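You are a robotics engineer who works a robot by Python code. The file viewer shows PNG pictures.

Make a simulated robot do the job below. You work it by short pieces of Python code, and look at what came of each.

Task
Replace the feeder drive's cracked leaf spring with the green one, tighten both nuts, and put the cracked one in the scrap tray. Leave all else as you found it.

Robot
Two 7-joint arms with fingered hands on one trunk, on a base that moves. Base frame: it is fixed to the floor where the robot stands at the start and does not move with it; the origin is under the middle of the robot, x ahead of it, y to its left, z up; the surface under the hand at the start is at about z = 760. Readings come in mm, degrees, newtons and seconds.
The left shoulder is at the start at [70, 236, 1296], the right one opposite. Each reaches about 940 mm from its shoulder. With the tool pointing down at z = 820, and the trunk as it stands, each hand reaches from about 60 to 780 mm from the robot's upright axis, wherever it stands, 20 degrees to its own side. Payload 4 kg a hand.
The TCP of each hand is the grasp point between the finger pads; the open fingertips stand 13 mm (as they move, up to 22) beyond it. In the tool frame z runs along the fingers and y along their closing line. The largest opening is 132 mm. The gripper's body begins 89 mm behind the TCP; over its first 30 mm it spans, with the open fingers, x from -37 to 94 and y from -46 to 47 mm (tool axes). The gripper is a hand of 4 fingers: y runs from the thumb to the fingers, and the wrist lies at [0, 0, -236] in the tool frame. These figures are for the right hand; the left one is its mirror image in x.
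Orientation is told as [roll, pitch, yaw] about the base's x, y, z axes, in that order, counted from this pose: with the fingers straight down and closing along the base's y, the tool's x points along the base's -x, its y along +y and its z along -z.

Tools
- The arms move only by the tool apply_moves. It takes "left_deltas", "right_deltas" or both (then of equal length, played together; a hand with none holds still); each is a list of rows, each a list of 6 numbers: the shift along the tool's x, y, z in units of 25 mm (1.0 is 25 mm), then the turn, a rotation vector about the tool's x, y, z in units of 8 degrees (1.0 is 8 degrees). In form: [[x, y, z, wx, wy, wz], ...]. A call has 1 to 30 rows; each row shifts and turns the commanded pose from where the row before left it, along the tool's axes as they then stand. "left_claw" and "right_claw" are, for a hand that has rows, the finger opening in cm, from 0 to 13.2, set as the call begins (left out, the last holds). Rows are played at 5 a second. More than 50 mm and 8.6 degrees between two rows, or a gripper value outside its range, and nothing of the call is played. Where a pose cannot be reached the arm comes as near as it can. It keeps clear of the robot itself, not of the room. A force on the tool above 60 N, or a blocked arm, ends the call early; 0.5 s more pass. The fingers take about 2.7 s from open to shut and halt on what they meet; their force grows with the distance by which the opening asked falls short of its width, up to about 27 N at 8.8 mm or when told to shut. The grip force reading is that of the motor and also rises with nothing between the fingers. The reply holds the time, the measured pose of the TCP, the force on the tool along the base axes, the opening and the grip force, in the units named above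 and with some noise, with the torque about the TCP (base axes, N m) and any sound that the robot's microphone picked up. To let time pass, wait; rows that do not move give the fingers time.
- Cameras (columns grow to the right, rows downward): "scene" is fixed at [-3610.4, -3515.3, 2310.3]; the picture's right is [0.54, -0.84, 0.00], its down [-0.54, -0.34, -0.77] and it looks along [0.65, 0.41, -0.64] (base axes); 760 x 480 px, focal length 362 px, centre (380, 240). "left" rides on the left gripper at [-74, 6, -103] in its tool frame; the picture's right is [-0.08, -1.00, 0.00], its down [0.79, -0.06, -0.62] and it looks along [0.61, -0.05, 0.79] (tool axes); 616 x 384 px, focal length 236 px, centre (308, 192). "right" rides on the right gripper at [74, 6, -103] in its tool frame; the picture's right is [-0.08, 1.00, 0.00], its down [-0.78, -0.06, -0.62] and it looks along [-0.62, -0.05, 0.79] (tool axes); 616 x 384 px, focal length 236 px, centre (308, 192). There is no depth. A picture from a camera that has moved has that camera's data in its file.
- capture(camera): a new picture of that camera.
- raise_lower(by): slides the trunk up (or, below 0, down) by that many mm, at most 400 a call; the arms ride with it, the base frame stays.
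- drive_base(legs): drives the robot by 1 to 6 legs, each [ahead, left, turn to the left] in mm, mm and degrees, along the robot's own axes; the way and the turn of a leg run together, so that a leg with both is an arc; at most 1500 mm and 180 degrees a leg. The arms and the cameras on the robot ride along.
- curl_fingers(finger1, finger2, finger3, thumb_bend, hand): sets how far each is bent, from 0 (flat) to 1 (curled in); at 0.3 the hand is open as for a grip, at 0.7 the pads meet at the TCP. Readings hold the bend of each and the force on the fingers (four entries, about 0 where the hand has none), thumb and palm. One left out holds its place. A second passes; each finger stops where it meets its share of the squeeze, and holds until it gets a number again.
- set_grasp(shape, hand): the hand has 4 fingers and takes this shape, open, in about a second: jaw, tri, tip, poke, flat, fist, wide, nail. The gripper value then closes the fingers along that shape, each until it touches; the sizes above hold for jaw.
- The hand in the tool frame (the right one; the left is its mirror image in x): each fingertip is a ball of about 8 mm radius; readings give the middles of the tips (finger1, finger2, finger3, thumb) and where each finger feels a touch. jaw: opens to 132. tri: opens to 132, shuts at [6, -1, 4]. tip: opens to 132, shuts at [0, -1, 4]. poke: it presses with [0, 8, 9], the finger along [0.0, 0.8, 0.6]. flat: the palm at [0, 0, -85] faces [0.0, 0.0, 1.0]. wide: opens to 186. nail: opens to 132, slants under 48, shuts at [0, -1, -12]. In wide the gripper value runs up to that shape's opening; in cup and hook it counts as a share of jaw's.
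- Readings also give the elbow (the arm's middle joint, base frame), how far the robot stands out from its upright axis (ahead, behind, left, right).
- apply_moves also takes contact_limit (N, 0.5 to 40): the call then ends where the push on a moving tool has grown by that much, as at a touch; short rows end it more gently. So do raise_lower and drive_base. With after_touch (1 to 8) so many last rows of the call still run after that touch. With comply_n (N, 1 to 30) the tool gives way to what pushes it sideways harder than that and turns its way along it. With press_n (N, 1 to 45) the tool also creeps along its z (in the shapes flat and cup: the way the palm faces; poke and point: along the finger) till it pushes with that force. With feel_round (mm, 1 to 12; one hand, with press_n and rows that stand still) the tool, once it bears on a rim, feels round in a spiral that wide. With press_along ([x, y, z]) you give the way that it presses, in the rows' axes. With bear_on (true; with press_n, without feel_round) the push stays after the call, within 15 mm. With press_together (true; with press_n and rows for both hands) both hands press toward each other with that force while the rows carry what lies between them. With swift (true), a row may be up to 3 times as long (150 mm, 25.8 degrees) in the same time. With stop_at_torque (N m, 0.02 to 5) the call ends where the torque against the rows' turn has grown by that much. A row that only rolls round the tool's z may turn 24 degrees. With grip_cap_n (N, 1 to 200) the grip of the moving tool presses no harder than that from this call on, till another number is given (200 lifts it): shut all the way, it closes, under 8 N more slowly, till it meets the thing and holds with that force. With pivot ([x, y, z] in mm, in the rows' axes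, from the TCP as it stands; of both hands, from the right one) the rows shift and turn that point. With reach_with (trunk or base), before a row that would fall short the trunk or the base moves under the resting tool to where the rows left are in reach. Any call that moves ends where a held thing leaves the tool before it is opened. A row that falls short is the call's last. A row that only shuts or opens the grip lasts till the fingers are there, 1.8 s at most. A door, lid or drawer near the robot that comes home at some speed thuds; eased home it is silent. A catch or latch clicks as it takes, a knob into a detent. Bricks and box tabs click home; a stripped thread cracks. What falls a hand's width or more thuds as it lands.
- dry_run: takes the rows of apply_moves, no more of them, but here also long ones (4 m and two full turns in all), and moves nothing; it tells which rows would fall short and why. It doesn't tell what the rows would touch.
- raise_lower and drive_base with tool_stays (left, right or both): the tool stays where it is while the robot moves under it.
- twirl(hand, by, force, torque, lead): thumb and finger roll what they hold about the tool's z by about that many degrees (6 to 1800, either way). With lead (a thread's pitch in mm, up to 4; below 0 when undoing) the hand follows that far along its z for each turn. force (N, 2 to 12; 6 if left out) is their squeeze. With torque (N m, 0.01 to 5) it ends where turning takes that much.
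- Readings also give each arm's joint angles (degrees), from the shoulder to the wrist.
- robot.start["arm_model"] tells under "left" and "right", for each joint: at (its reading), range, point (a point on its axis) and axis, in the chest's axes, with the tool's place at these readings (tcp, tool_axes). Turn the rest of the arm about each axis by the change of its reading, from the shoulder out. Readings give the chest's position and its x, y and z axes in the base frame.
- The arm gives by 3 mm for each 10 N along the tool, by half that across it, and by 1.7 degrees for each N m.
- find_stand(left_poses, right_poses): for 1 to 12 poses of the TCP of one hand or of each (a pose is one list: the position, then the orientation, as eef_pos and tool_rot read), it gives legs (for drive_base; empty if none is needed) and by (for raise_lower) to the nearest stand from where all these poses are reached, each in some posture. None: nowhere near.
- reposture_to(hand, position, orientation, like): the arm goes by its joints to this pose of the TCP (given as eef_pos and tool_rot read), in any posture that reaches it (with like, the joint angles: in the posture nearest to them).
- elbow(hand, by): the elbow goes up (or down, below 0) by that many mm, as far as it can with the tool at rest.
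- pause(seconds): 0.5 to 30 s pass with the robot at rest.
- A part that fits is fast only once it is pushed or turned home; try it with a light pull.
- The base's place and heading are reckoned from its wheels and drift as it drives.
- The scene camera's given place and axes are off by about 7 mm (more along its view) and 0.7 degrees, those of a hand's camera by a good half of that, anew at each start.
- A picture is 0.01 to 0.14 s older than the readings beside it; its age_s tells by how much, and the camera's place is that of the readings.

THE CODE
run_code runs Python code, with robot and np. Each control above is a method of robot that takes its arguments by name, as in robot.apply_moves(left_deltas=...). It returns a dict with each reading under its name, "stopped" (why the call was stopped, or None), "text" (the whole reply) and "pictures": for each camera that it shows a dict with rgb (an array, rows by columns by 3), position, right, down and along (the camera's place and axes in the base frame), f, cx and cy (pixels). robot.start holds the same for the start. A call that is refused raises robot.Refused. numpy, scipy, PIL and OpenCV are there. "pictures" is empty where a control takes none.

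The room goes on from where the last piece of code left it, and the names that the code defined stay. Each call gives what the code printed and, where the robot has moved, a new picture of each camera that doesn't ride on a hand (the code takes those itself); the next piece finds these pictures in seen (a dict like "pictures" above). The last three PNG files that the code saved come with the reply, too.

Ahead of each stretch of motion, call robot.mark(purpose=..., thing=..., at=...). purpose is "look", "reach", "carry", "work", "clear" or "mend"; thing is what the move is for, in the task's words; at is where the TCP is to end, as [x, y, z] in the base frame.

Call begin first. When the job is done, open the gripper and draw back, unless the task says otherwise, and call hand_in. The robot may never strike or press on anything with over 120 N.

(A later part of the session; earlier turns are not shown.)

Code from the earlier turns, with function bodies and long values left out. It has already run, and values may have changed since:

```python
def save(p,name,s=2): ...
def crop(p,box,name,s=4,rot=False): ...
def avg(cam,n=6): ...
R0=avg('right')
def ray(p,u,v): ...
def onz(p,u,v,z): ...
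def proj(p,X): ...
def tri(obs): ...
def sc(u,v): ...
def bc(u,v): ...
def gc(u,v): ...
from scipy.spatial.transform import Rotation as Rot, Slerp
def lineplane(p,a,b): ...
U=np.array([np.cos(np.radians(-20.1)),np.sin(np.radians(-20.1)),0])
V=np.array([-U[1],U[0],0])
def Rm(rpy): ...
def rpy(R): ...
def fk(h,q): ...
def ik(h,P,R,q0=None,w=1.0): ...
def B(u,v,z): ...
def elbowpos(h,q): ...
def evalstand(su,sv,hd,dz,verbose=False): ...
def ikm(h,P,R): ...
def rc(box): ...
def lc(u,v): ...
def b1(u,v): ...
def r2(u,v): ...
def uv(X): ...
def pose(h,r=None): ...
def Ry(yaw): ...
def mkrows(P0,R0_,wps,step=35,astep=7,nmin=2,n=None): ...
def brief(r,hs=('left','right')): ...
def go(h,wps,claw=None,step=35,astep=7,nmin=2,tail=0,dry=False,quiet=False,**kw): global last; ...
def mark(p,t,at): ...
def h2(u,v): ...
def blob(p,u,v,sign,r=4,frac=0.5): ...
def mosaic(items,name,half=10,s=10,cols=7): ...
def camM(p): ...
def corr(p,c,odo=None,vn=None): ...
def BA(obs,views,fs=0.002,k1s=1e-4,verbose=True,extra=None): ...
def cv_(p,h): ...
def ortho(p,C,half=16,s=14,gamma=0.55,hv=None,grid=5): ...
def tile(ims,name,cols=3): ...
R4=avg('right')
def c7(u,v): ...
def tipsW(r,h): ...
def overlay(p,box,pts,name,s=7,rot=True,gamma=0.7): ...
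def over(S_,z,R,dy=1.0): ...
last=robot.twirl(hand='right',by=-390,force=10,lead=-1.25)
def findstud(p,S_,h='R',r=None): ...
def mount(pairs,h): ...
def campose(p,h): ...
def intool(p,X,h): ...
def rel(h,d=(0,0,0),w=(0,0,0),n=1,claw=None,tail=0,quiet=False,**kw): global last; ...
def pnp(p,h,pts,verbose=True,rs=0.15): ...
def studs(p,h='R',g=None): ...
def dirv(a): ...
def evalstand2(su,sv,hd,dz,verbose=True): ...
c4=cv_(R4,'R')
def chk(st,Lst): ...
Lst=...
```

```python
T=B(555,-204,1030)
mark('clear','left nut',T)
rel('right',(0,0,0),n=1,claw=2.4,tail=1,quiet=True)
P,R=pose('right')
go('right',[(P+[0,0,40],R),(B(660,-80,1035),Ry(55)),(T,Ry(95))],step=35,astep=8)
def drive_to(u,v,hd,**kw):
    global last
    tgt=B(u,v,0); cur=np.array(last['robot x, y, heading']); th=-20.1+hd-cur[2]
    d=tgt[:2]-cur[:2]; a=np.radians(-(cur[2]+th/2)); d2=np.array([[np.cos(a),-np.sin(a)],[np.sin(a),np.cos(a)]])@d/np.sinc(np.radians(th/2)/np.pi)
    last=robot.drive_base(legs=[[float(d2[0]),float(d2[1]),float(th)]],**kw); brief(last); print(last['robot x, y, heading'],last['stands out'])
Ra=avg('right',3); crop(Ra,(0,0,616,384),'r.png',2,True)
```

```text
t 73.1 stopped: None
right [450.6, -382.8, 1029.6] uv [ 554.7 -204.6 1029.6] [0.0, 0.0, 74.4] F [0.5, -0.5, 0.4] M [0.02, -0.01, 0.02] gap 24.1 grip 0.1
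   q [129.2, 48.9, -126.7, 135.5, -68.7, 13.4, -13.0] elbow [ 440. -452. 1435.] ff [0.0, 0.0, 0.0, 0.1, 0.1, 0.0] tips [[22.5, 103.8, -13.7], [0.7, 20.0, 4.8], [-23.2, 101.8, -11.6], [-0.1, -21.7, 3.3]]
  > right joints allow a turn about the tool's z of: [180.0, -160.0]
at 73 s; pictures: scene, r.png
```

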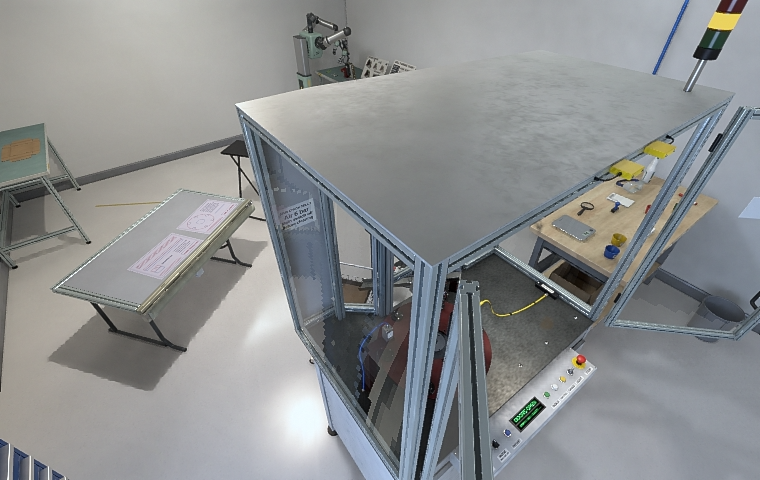

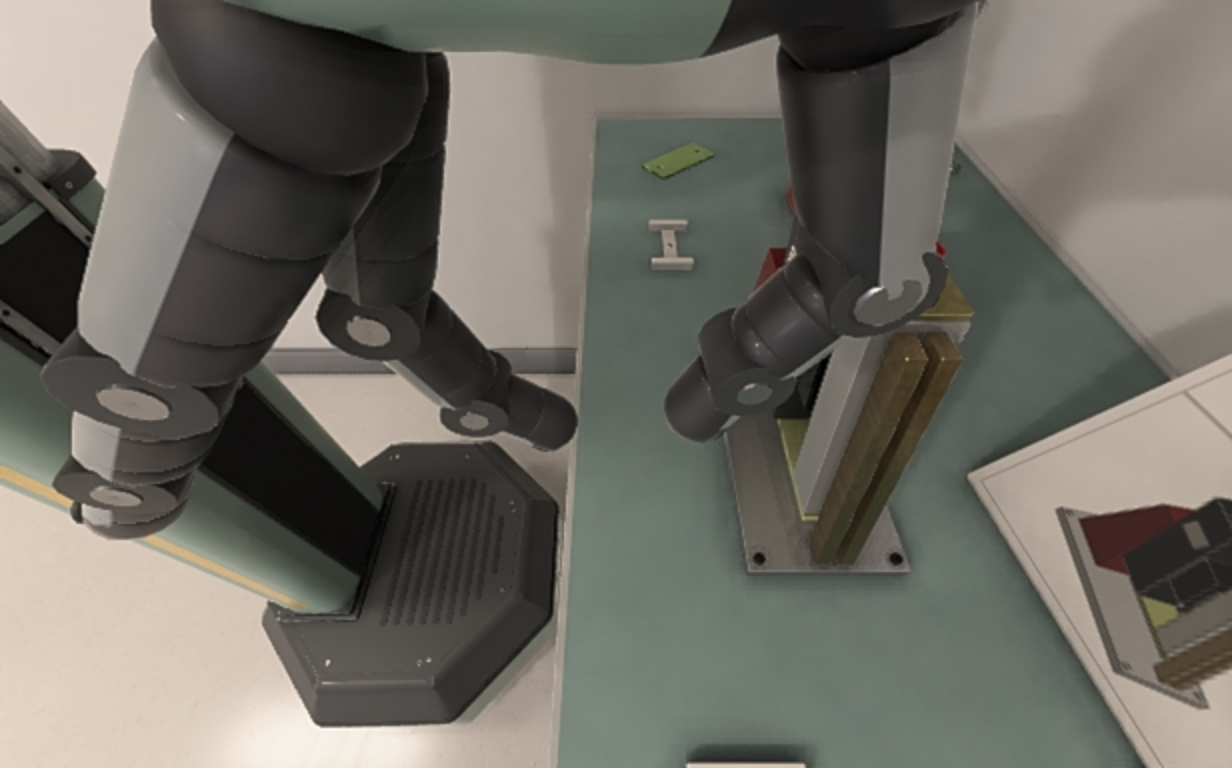

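```python
print('card corner',uv(onz(cv_(Ra,'R'),*r2(970,475),760)))
mark('reach','spanner',B(878,129,1050))
drive_to(322,5,-5)
Rb=avg('right',3); crop(Rb,(0,0,616,384),'r.png',2,True)
Lb=avg('left',3); crop(Lb,(0,0,616,384),'l.png',2,True)
```

```text
card corner [859.67 -89.98 760.  ]
t 75.2 stopped: None
left [871.5, -182.0, 1049.6] uv [ 881.   128.6 1049.6] [0.1, -0.1, 63.9] F [0.1, -0.6, 0.8] M [0.0, -0.01, 0.01] gap 131.9 grip 0.1
   q [121.0, 28.7, -122.5, 100.9, -68.6, 23.2, -22.2] elbow [ 704.  354. 1441.] ff [0.0, 0.0, 0.1, 0.0, 0.0, 0.1] tips [[-23.4, 74.1, 4.7], [0.2, 74.2, 5.3], [23.3, 74.3, 5.8], [-0.6, -76.2, 3.7]]
right [562.4, -483.3, 1028.2] uv [ 694.2 -260.6 1028.2] [0.2, 0.1, 68.7] F [-0.5, 0.4, 0.1] M [0.02, 0.01, -0.04] gap 24.1 grip 0.1
   q [129.1, 48.7, -126.7, 135.4, -68.6, 13.4, -12.9] elbow [ 558. -493. 1436.] ff [0.1, 0.1, 0.0, 0.0, 0.0, 0.0] tips [[22.5, 103.8, -13.7], [0.7, 20.0, 4.8], [-23.2, 101.8, -11.6], [-0.1, -21.7, 3.3]]
[307.7, -105.1, -25.3] [632.0, 288.0, 458.0, 561.0]
at 75 s; pictures: scene, r.png, l.png
```

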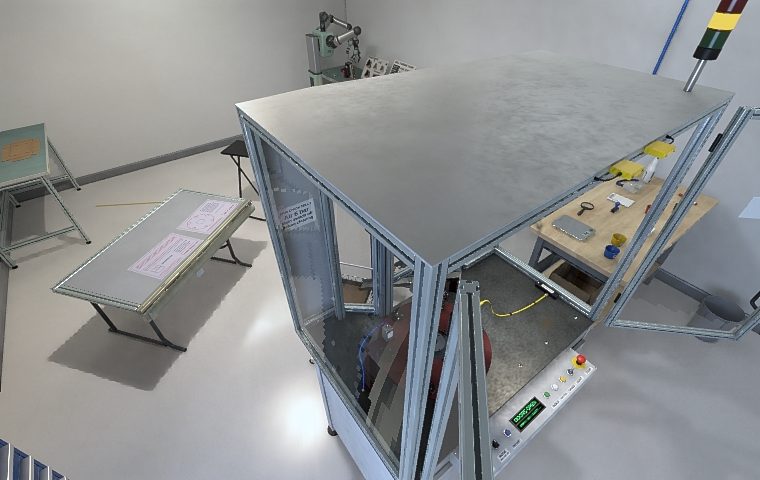

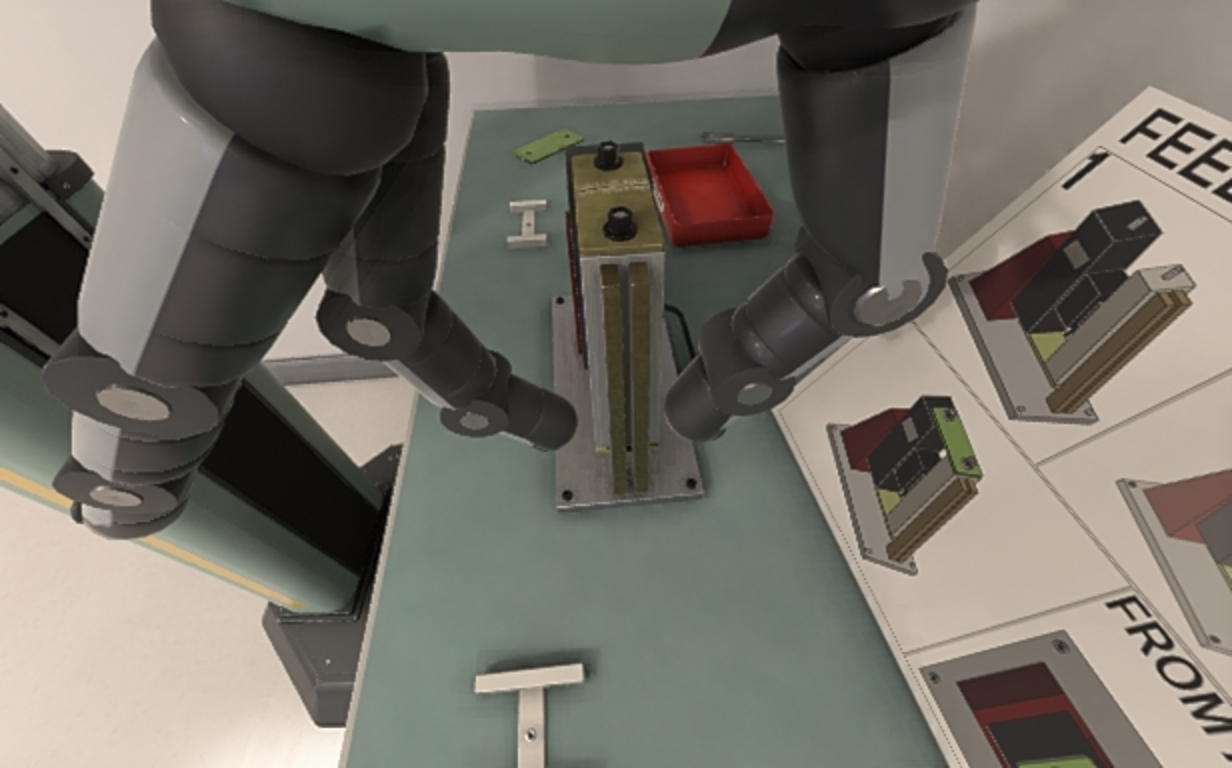

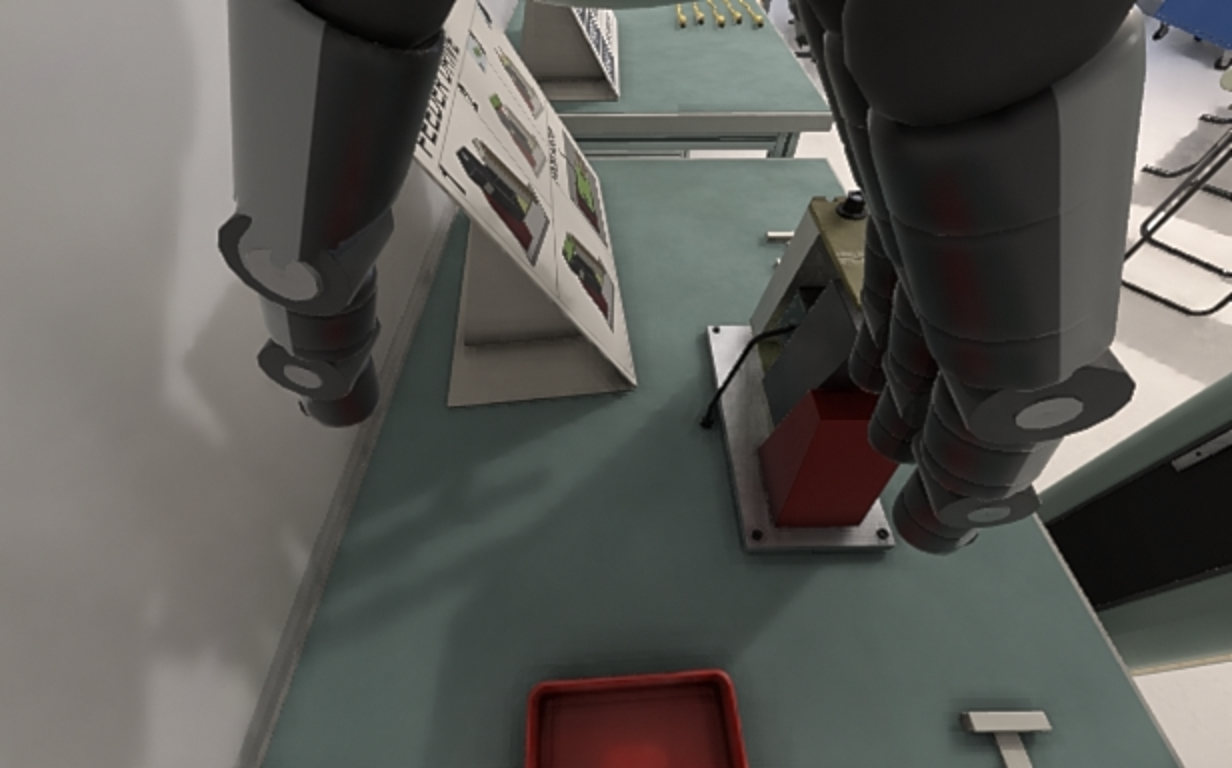

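```python
HD=-20.1
T=B(960,439,845)
mark('reach','spanner',B(960,439,772))
W=[(B(935,370,960),Ry(145)),(T,Ry(168))]
go('left',W,dry=True,step=40,astep=8)
go('left',W,claw=4.0,step=40,astep=8,tail=2)
rl1=last
Lc=avg('left',4); crop(Lc,(0,0,616,384),'l.png',2,True)
Rc=avg('right',3); crop(Rc,rc((600,0,900,300)),'r.png',6,True)
```

```text
15 every row is in reach
left fingertips at the last pose, as now bent (base frame): [[992.0, 33.0, 840.0], [1012.0, 21.0, 840.0], [1031.0, 9.0, 840.0], [1092.0, 148.0, 841.0]]
t 79.3 stopped: None
left [1052.0, 85.0, 845.1] uv [958.7 441.4 845.1] [0.4, 0.0, 147.9] F [0.5, -0.2, -0.3] M [-0.02, -0.02, -0.01] gap 40.6 grip 0.1
   q [90.1, 46.6, -122.4, 58.1, -61.5, 16.8, 8.7] elbow [ 691.  447. 1278.] ff [0.1, 0.0, 0.0, 0.0, 0.0, 0.0] tips [[-23.4, 28.2, 5.3], [0.2, 28.4, 5.9], [22.3, 28.4, 4.4], [-0.5, -30.8, 3.6]]
  > left_mean force: [0.03, -0.03, -0.12]
  > right_mean force: [0.04, 0.04, 0.31]
  > left joints allow a turn about the tool's z of: [190.0, -180.0]
at 79 s; pictures: scene, l.png, r.png
```

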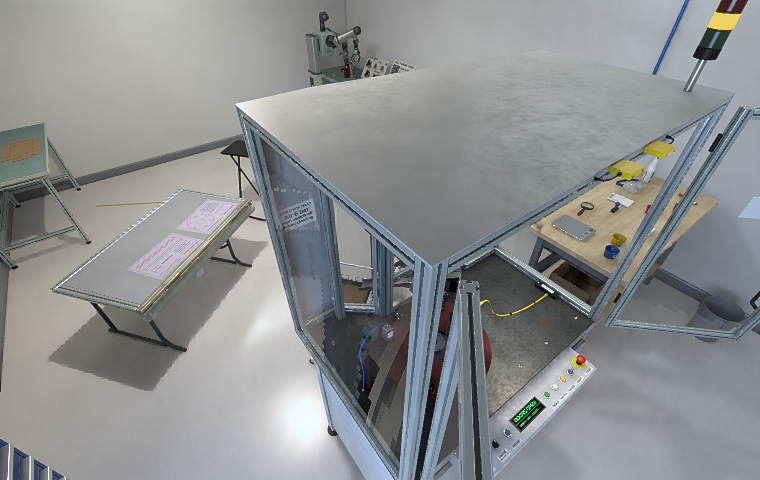

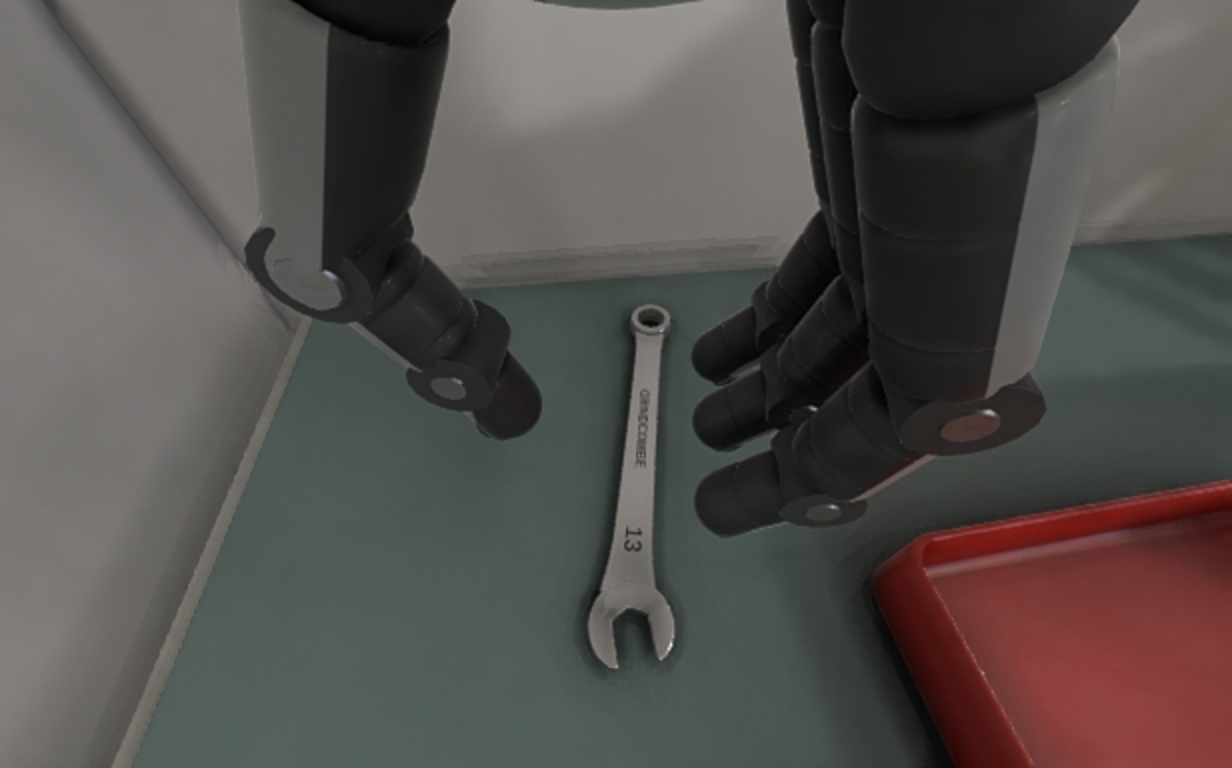

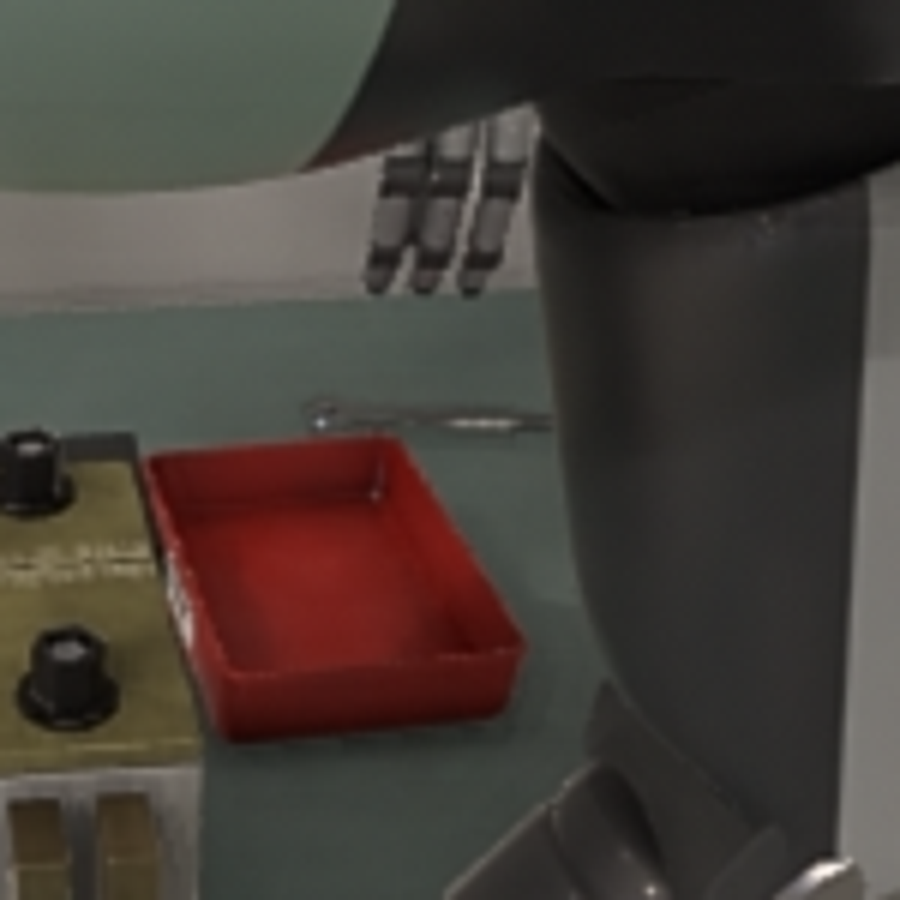

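```python
cl=cv_(Lc,'L')
a=ortho(cl,B(995,432,766),half=100,hv=45,s=5.5,gamma=.7,grid=10)
crop(Lc,rc((600,290,700,370)),'b.png',20,True)
crop(Lc,rc((560,500,720,690)),'c.png',11,True)
a.save('a.png')
for q in [(650,319),(648,345),(636,520),(632,640),(632,610),(615,668),(661,660)]: print(q,uv(onz(cl,*r2(*q),767)))
```

```text
(650, 319) [1069.78  408.99  767.  ]
(648, 345) [1050.81  413.31  767.  ]
(636, 520) [957.96 433.84 767.  ]
(632, 640) [916.07 441.64 767.  ]
(632, 610) [925.45 440.25 767.  ]
(615, 668) [908.6  448.42 767.  ]
(661, 660) [908.97 432.9  767.  ]
at 79 s; pictures: b.png, c.png, a.png
```

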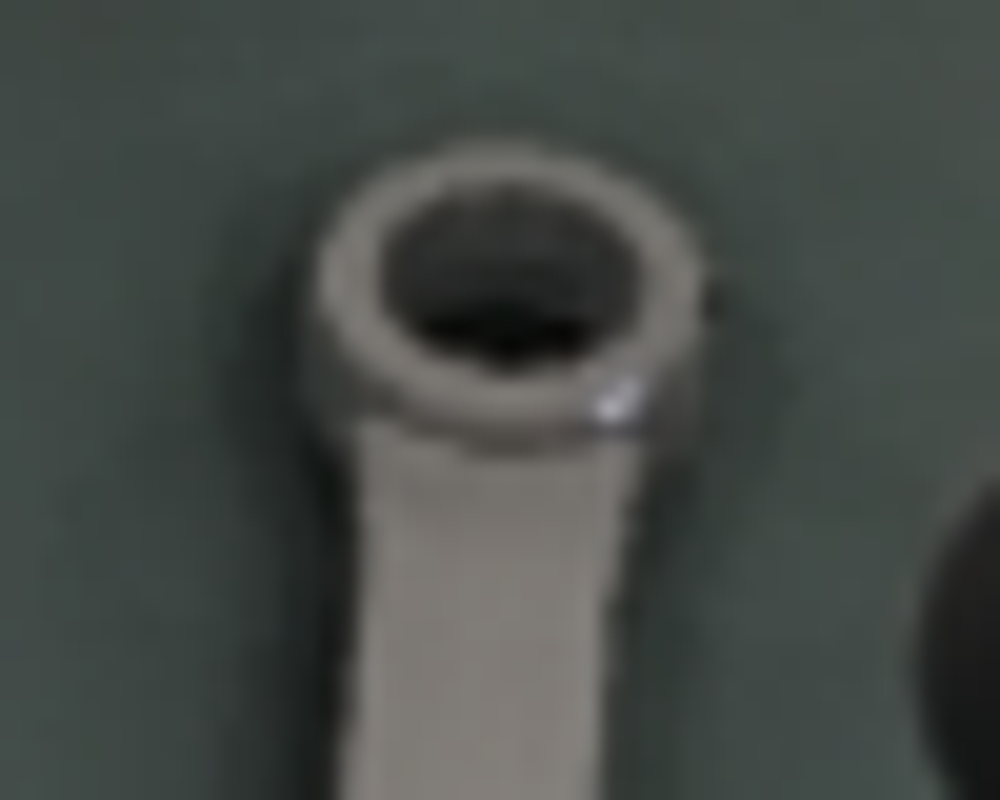

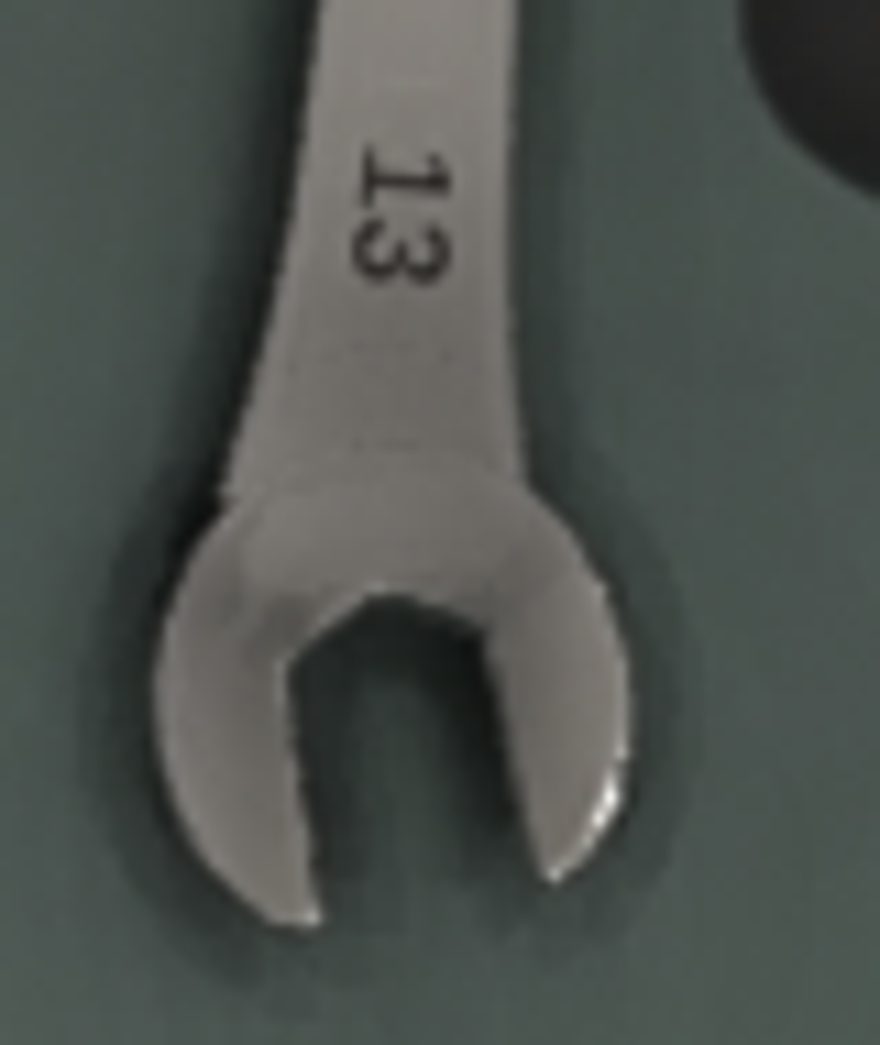

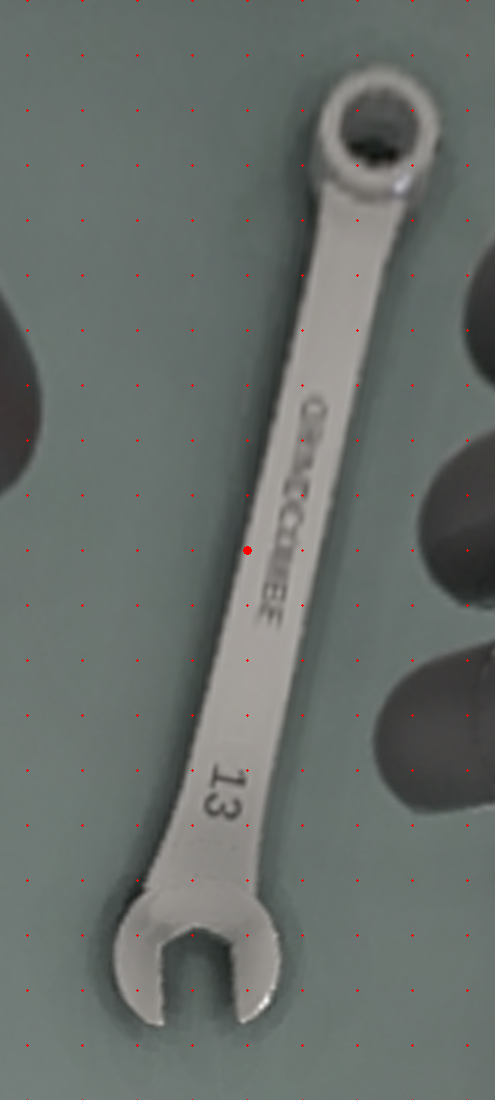

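```python
def o2w(C,half,hv,s,x,y): return np.array(C)+U*(half-y/s)+V*(hv-x/s)
C=B(995,432,766)
A1=o2w(C,100,45,5.5,357,245); A2=o2w(C,100,45,5.5,237,750)
dsp=(A1-A2)/np.linalg.norm(A1-A2); ysp=np.degrees(np.arctan2(dsp@V,dsp@U)); print(ysp)
ring=onz(cl,*r2(600+510/10,290+275/10),769); print(uv(ring))
ring0=A1+dsp*((ring-A1)@dsp); print(uv(ring0))
G=ring0-dsp*105; Rsp=Ry(180+ysp); print(uv(G))
SP0=dict(ring=ring0.copy(),d=dsp.copy(),G=G.copy(),R=Rsp.copy())
go('left',[(over(G,790,Rsp),Rsp)],claw=3.0,step=15,tail=2)
Ld=avg('left',4); crop(Ld,(0,0,616,384),'l.png',2,True)
cd=cv_(Ld,'L')
tile([ortho(c,B(995,432,766),half=100,hv=45,s=5.5,gamma=.7,grid=10) for c in (cl,cd)],'a.png')
```

```text
-13.366930696316834
[1068.83  408.73  769.  ]
[1068.6   407.78  766.  ]
[966.45 432.05 766.  ]
t 81.0 stopped: None
left [1055.9, 72.0, 789.3] uv [966.8 430.5 789.3] [-0.4, 0.0, 146.4] F [0.1, 0.8, -1.2] M [-0.03, 0.01, 0.03] gap 28.5 grip 0.2
   q [82.2, 40.3, -122.5, 48.9, -56.2, 18.3, 7.6] elbow [ 708.  416. 1240.] ff [0.0, 0.0, 0.0, 0.0, 0.0, 0.1] tips [[-22.9, 23.2, 6.6], [-0.5, 22.8, 5.9], [23.2, 22.1, 5.9], [-0.5, -23.3, 3.2]]
  > left_mean force: [0.15, -0.27, 0.23]
  > right_mean force: [0.15, -0.08, 0.01]
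  > left joints allow a turn about the tool's z of: [190.0, -190.0]
at 81 s; pictures: scene, l.png, a.png
```

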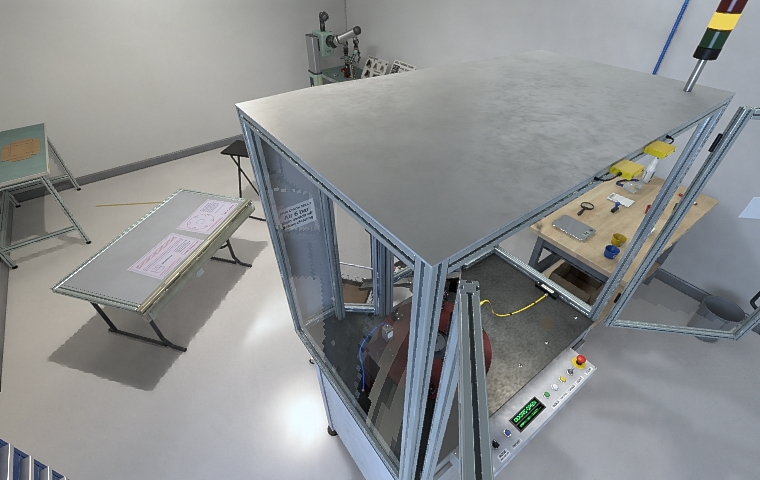

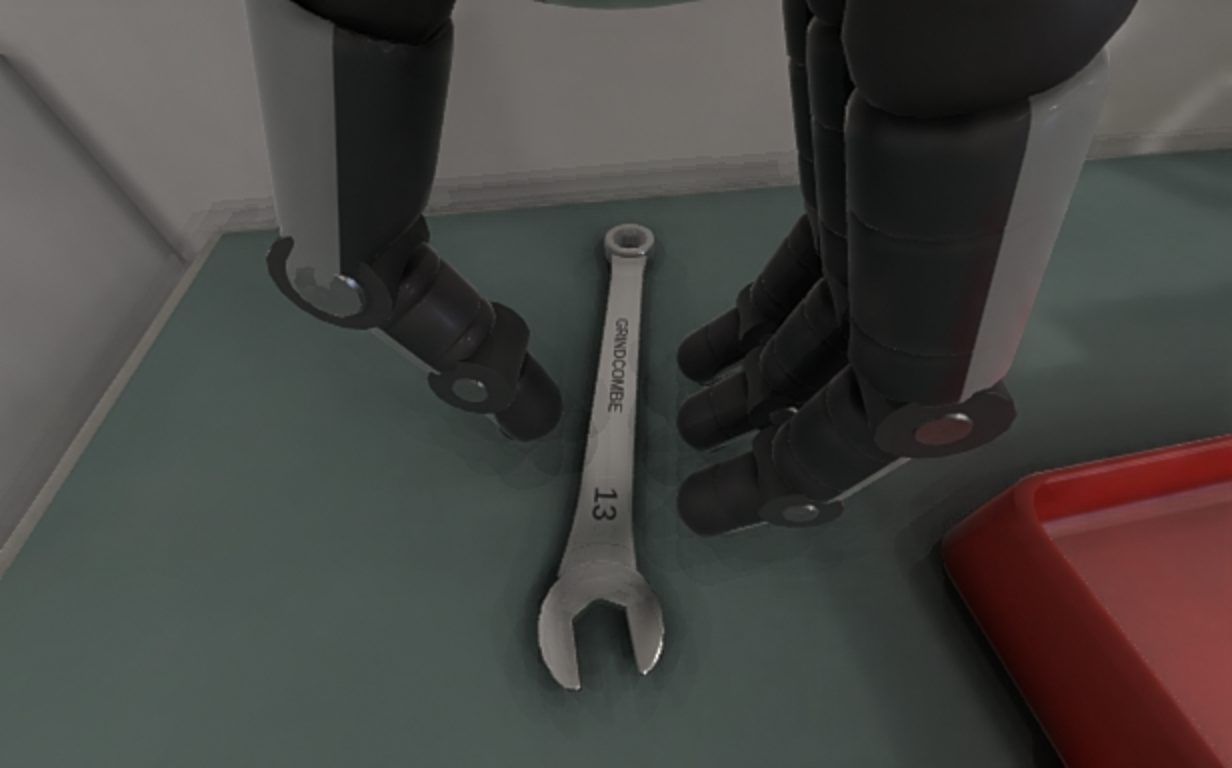

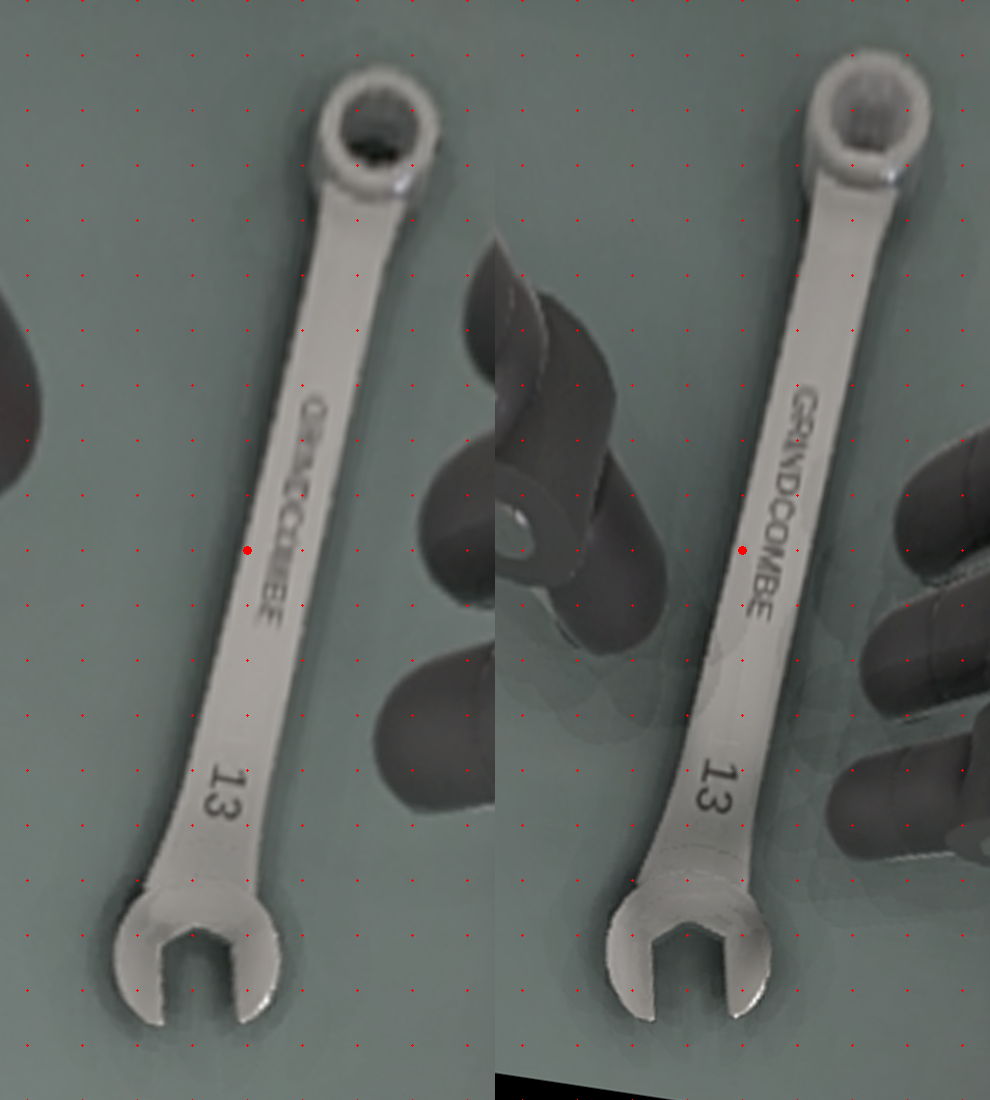

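```python
rel('left',(0,1.0,24),n=10,contact_limit=3.0)
zb=last['left_eef_pos'][2]
rel('left',(0,0,0),n=1,tail=3,claw=0.0)
print(last['left_bend'])
Le=avg('left',4); crop(Le,(200,30,420,320),'l.png',4,True)
```

```text
t 83.1 stopped: stopped in row 8 (left hand): the force on the tool changed by as much as was asked; the commanded pose now lies on the row's line, as far along as the tool got
left [1054.4, 70.7, 776.0] uv [965.9 428.7 776. ] [-0.3, -0.1, 146.4] F [-0.4, -0.5, -0.1] M [-0.03, -0.03, -0.02] gap 29.1 grip 0.1
   q [80.2, 39.0, -122.4, 46.6, -54.9, 18.8, 7.5] elbow [ 712.  407. 1227.] ff [0.0, 0.0, 0.5, 0.0, 0.0, 0.1] tips [[-22.7, 23.3, 4.6], [-0.5, 22.8, 5.9], [23.2, 22.1, 5.9], [-0.5, -23.3, 3.2]]
  > left_touch: [-, -, [22.9, 22.5, 15.5], -]
  > left joints allow a turn about the tool's z of: [190.0, -200.0]
  > stopped in row 8 (left hand): the force on the tool changed by as much as was asked; the commanded pose now lies on the row's line, as far along as the tool got
t 85.4 stopped: None
left [1055.2, 70.5, 776.3] uv [966.7 428.8 776.3] [-0.3, 0.2, 146.3] F [-0.3, -0.8, 2.2] M [-0.01, 0.0, 0.02] gap 6.4 grip 5.2
   q [80.3, 39.1, -122.4, 46.6, -55.0, 18.8, 7.4] elbow [ 710.  410. 1226.] ff [0.5, 0.3, 0.6, 0.0, 1.6, 0.0] tips [[-22.8, 8.4, 4.1], [0.2, 7.1, 4.6], [22.2, 7.5, 4.9], [0.0, -10.3, 2.0]]
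  > left_mean force: [-0.05, -0.14, 0.81]
  > left_touch: [[-23.9, 4.7, 12.4], -, [22.7, 3.9, 11.1], [-0.5, -9.5, 10.6]]
  > right_mean force: [0.03, 0.07, -0.11]
  > left joints allow a turn about the tool's z of: [190.0, -200.0]
[0.7, 0.71, 0.7, 0.68]
at 85 s; pictures: scene, l.png
```

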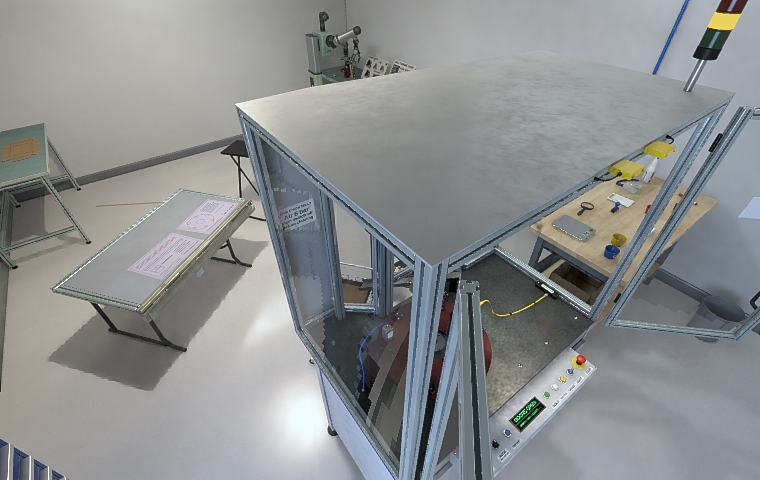

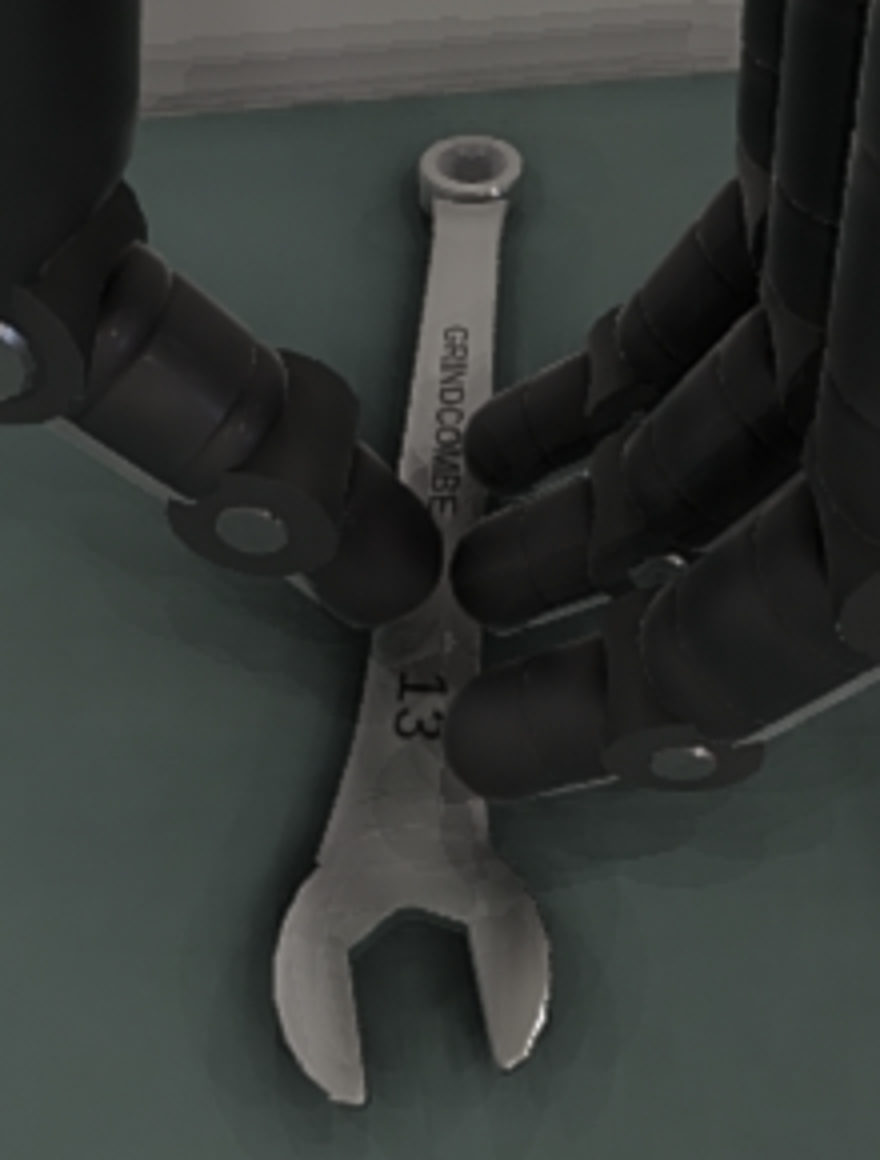

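```python
X,e=tri([(cl,*r2(925,535)),(cd,*r2(1030,477))]); print('rim corner',uv(X),e)
X,e=tri([(cl,*r2(874,580)),(cd,*r2(945,545))]); print('low corner',uv(X),e)
G=ring0-dsp*74; print(uv(G))
mark('mend','spanner',over(G,822,Rsp))
P,R=pose('left')
go('left',[(P+[0,0,15],Rsp),(over(G,822,Rsp),Rsp)],claw=2.0,step=20)
last=robot.set_grasp(shape='nail',hand='left'); brief(last,('left',))
Lf=avg('left',3); crop(Lf,(0,0,616,384),'l.png',2,True)
```

```text
rim corner [931.18 340.98 792.43] [array([0.5, 0.7]), array([-0.9, -0.9])]
low corner [925.2  351.15 768.22] [array([0.8, 1.4]), array([-1.3, -1.9])]
[996.61 424.89 766.  ]
t 86.9 stopped: None
left [1082.4, 55.4, 819.4] uv [997.4 424.  819.4] [0.1, -0.3, 147.0] F [-0.4, -0.1, 0.1] M [0.01, 0.01, 0.04] gap 18.8 grip 0.0
   q [83.5, 34.0, -124.4, 37.8, -60.2, 25.4, 4.3] elbow [ 726.  381. 1241.] ff [0.0, 0.0, 0.0, 0.0, 0.0, 0.0] tips [[-23.0, 17.8, 5.7], [-0.1, 18.5, 5.2], [23.3, 18.0, 5.8], [-0.2, -19.3, 4.3]]
  > left joints allow a turn about the tool's z of: [190.0, -190.0]
t 87.8 stopped: None
left [1082.3, 55.3, 819.5] uv [997.4 423.9 819.5] [0.1, -0.3, 147.0] F [0.2, -0.5, 0.4] M [0.0, -0.02, 0.0] gap 131.7 grip 0.1
   q [83.4, 33.9, -124.4, 37.7, -60.1, 25.4, 4.3] elbow [ 729.  383. 1241.] ff [0.0, 0.0, 0.0, 0.0, 0.1, 0.0] tips [[-22.8, 100.3, -8.6], [-0.2, 72.8, 6.0], [22.5, 93.9, -5.0], [0.3, -71.7, 4.5]]
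at 88 s; pictures: scene, l.png
```

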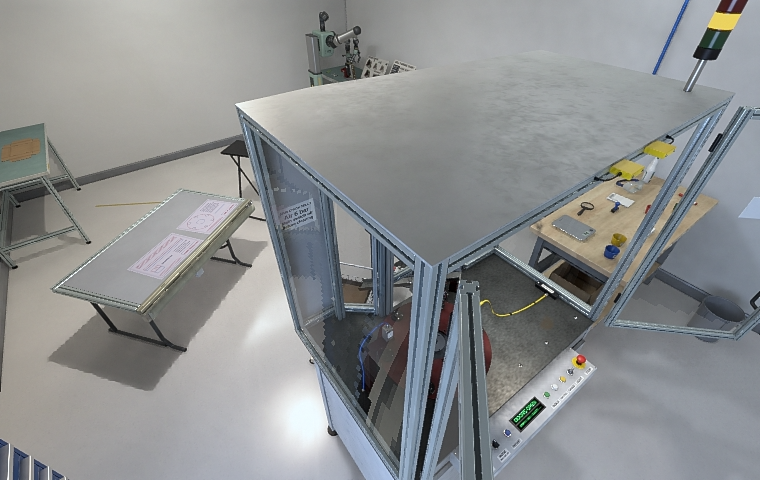

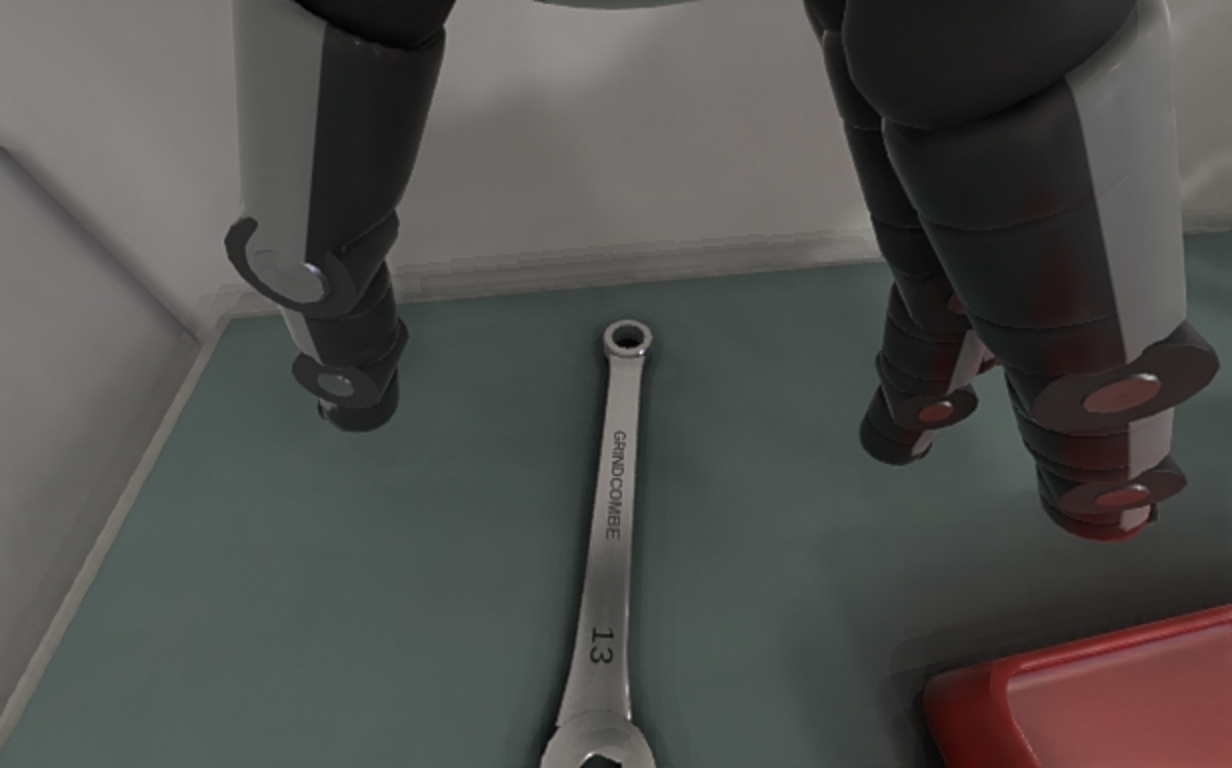

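```python
mark('reach','spanner',over(G,765,Rsp))
go('left',[(over(G,800,Rsp),Rsp)],claw=2.4,step=4,tail=4)
Lg=avg('left',3); crop(Lg,(0,0,616,384),'l.png',2,True)
rg=last
overlay(cv_(Lg,'L'),(230,100,390,260),[(t,8) for t in tipsW(rg,'left')],'a.png',6)
```

```text
t 91.0 stopped: None
left [1081.2, 55.9, 801.2] uv [996.1 424.1 801.2] [-0.1, 0.3, 146.4] F [0.6, 0.3, -0.5] M [-0.01, -0.02, -0.02] gap 23.9 grip 0.1
   q [81.3, 33.8, -123.8, 37.3, -58.0, 24.5, 4.4] elbow [ 724.  383. 1232.] ff [0.1, 0.0, 0.1, 0.1, 0.0, 0.0] tips [[-22.9, 103.3, -13.4], [-0.6, 20.2, -11.2], [22.4, 101.3, -10.9], [-0.8, -21.6, -11.8]]
  > left_mean force: [-0.03, -0.15, 0.26]
  > right_mean force: [0.12, -0.09, 0.01]
  > left joints allow a turn about the tool's z of: [190.0, -190.0]
at 91 s; pictures: scene, l.png, a.png
```

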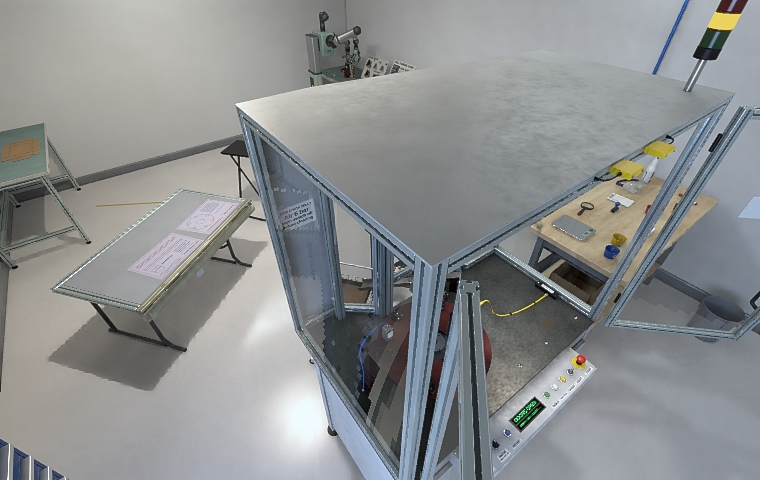

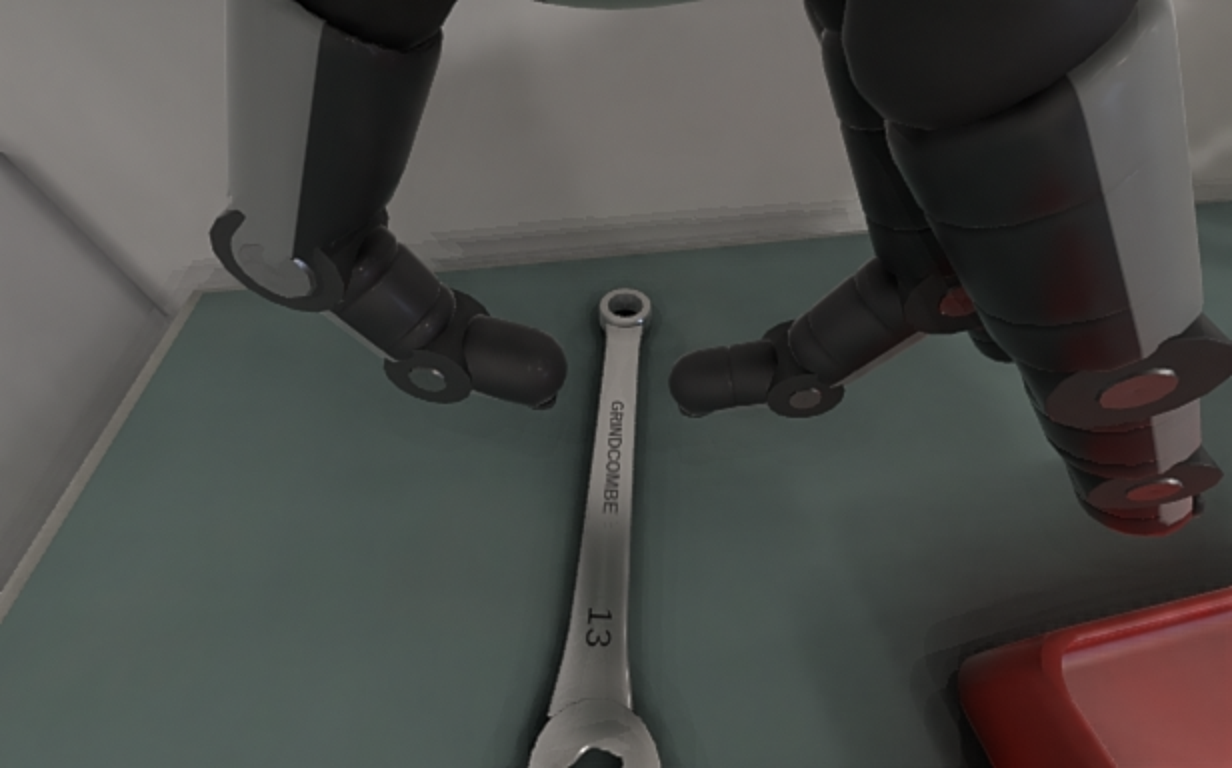

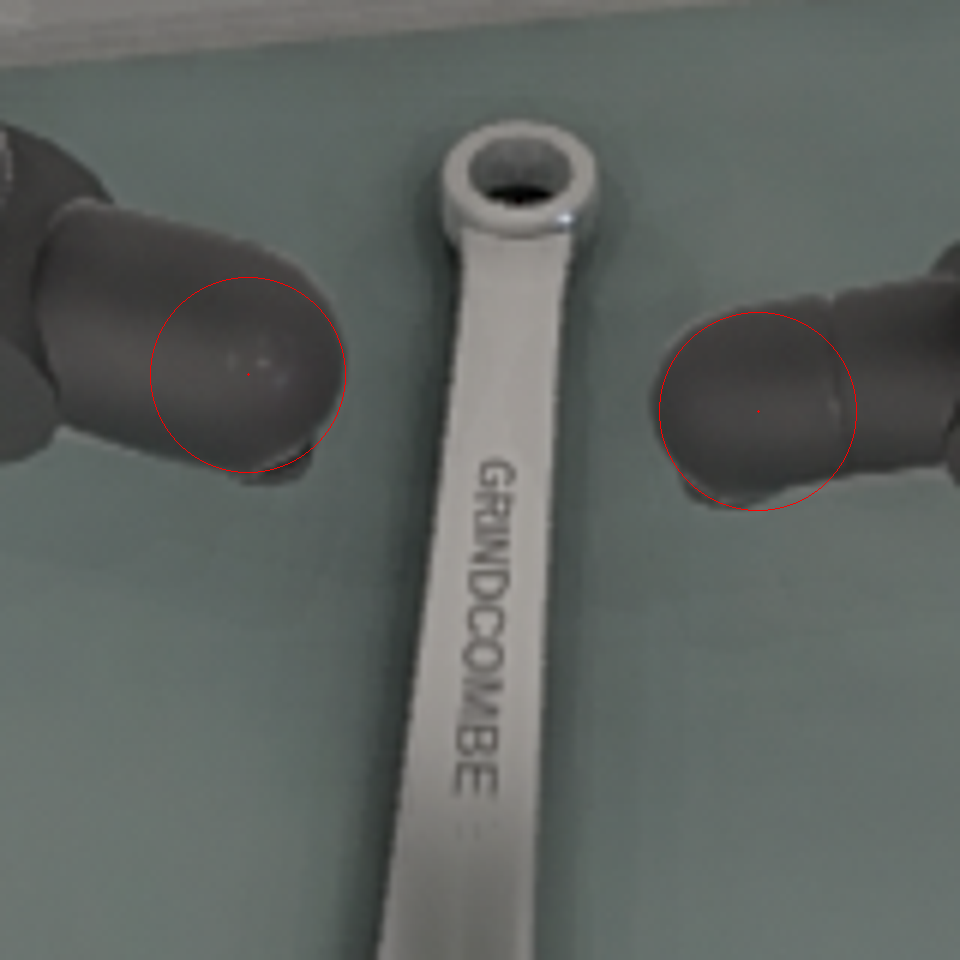

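```python
cg=cv_(Lg,'L')
def c6L(u,v): return (390-u/6,260-v/6)
for q in [(510,300),(490,600),(465,900)]: print(intool(Lg,onz(cg,*c6L(*q),765.5),'left'))
print('rim',intool(Lg,onz(cg,*r2(1140,612),792),'left'),intool(Lg,onz(cg,*r2(1060,630),792),'left'))
```

```text
[54.33 -3.55 36.67]
[ 8.77 -2.33 36.43]
[-24.82  -1.92  36.25]
rim [-38.08 115.51   9.91] [-43.19  96.55   9.85]
at 91 s; pictures: none, as the robot has not moved
```

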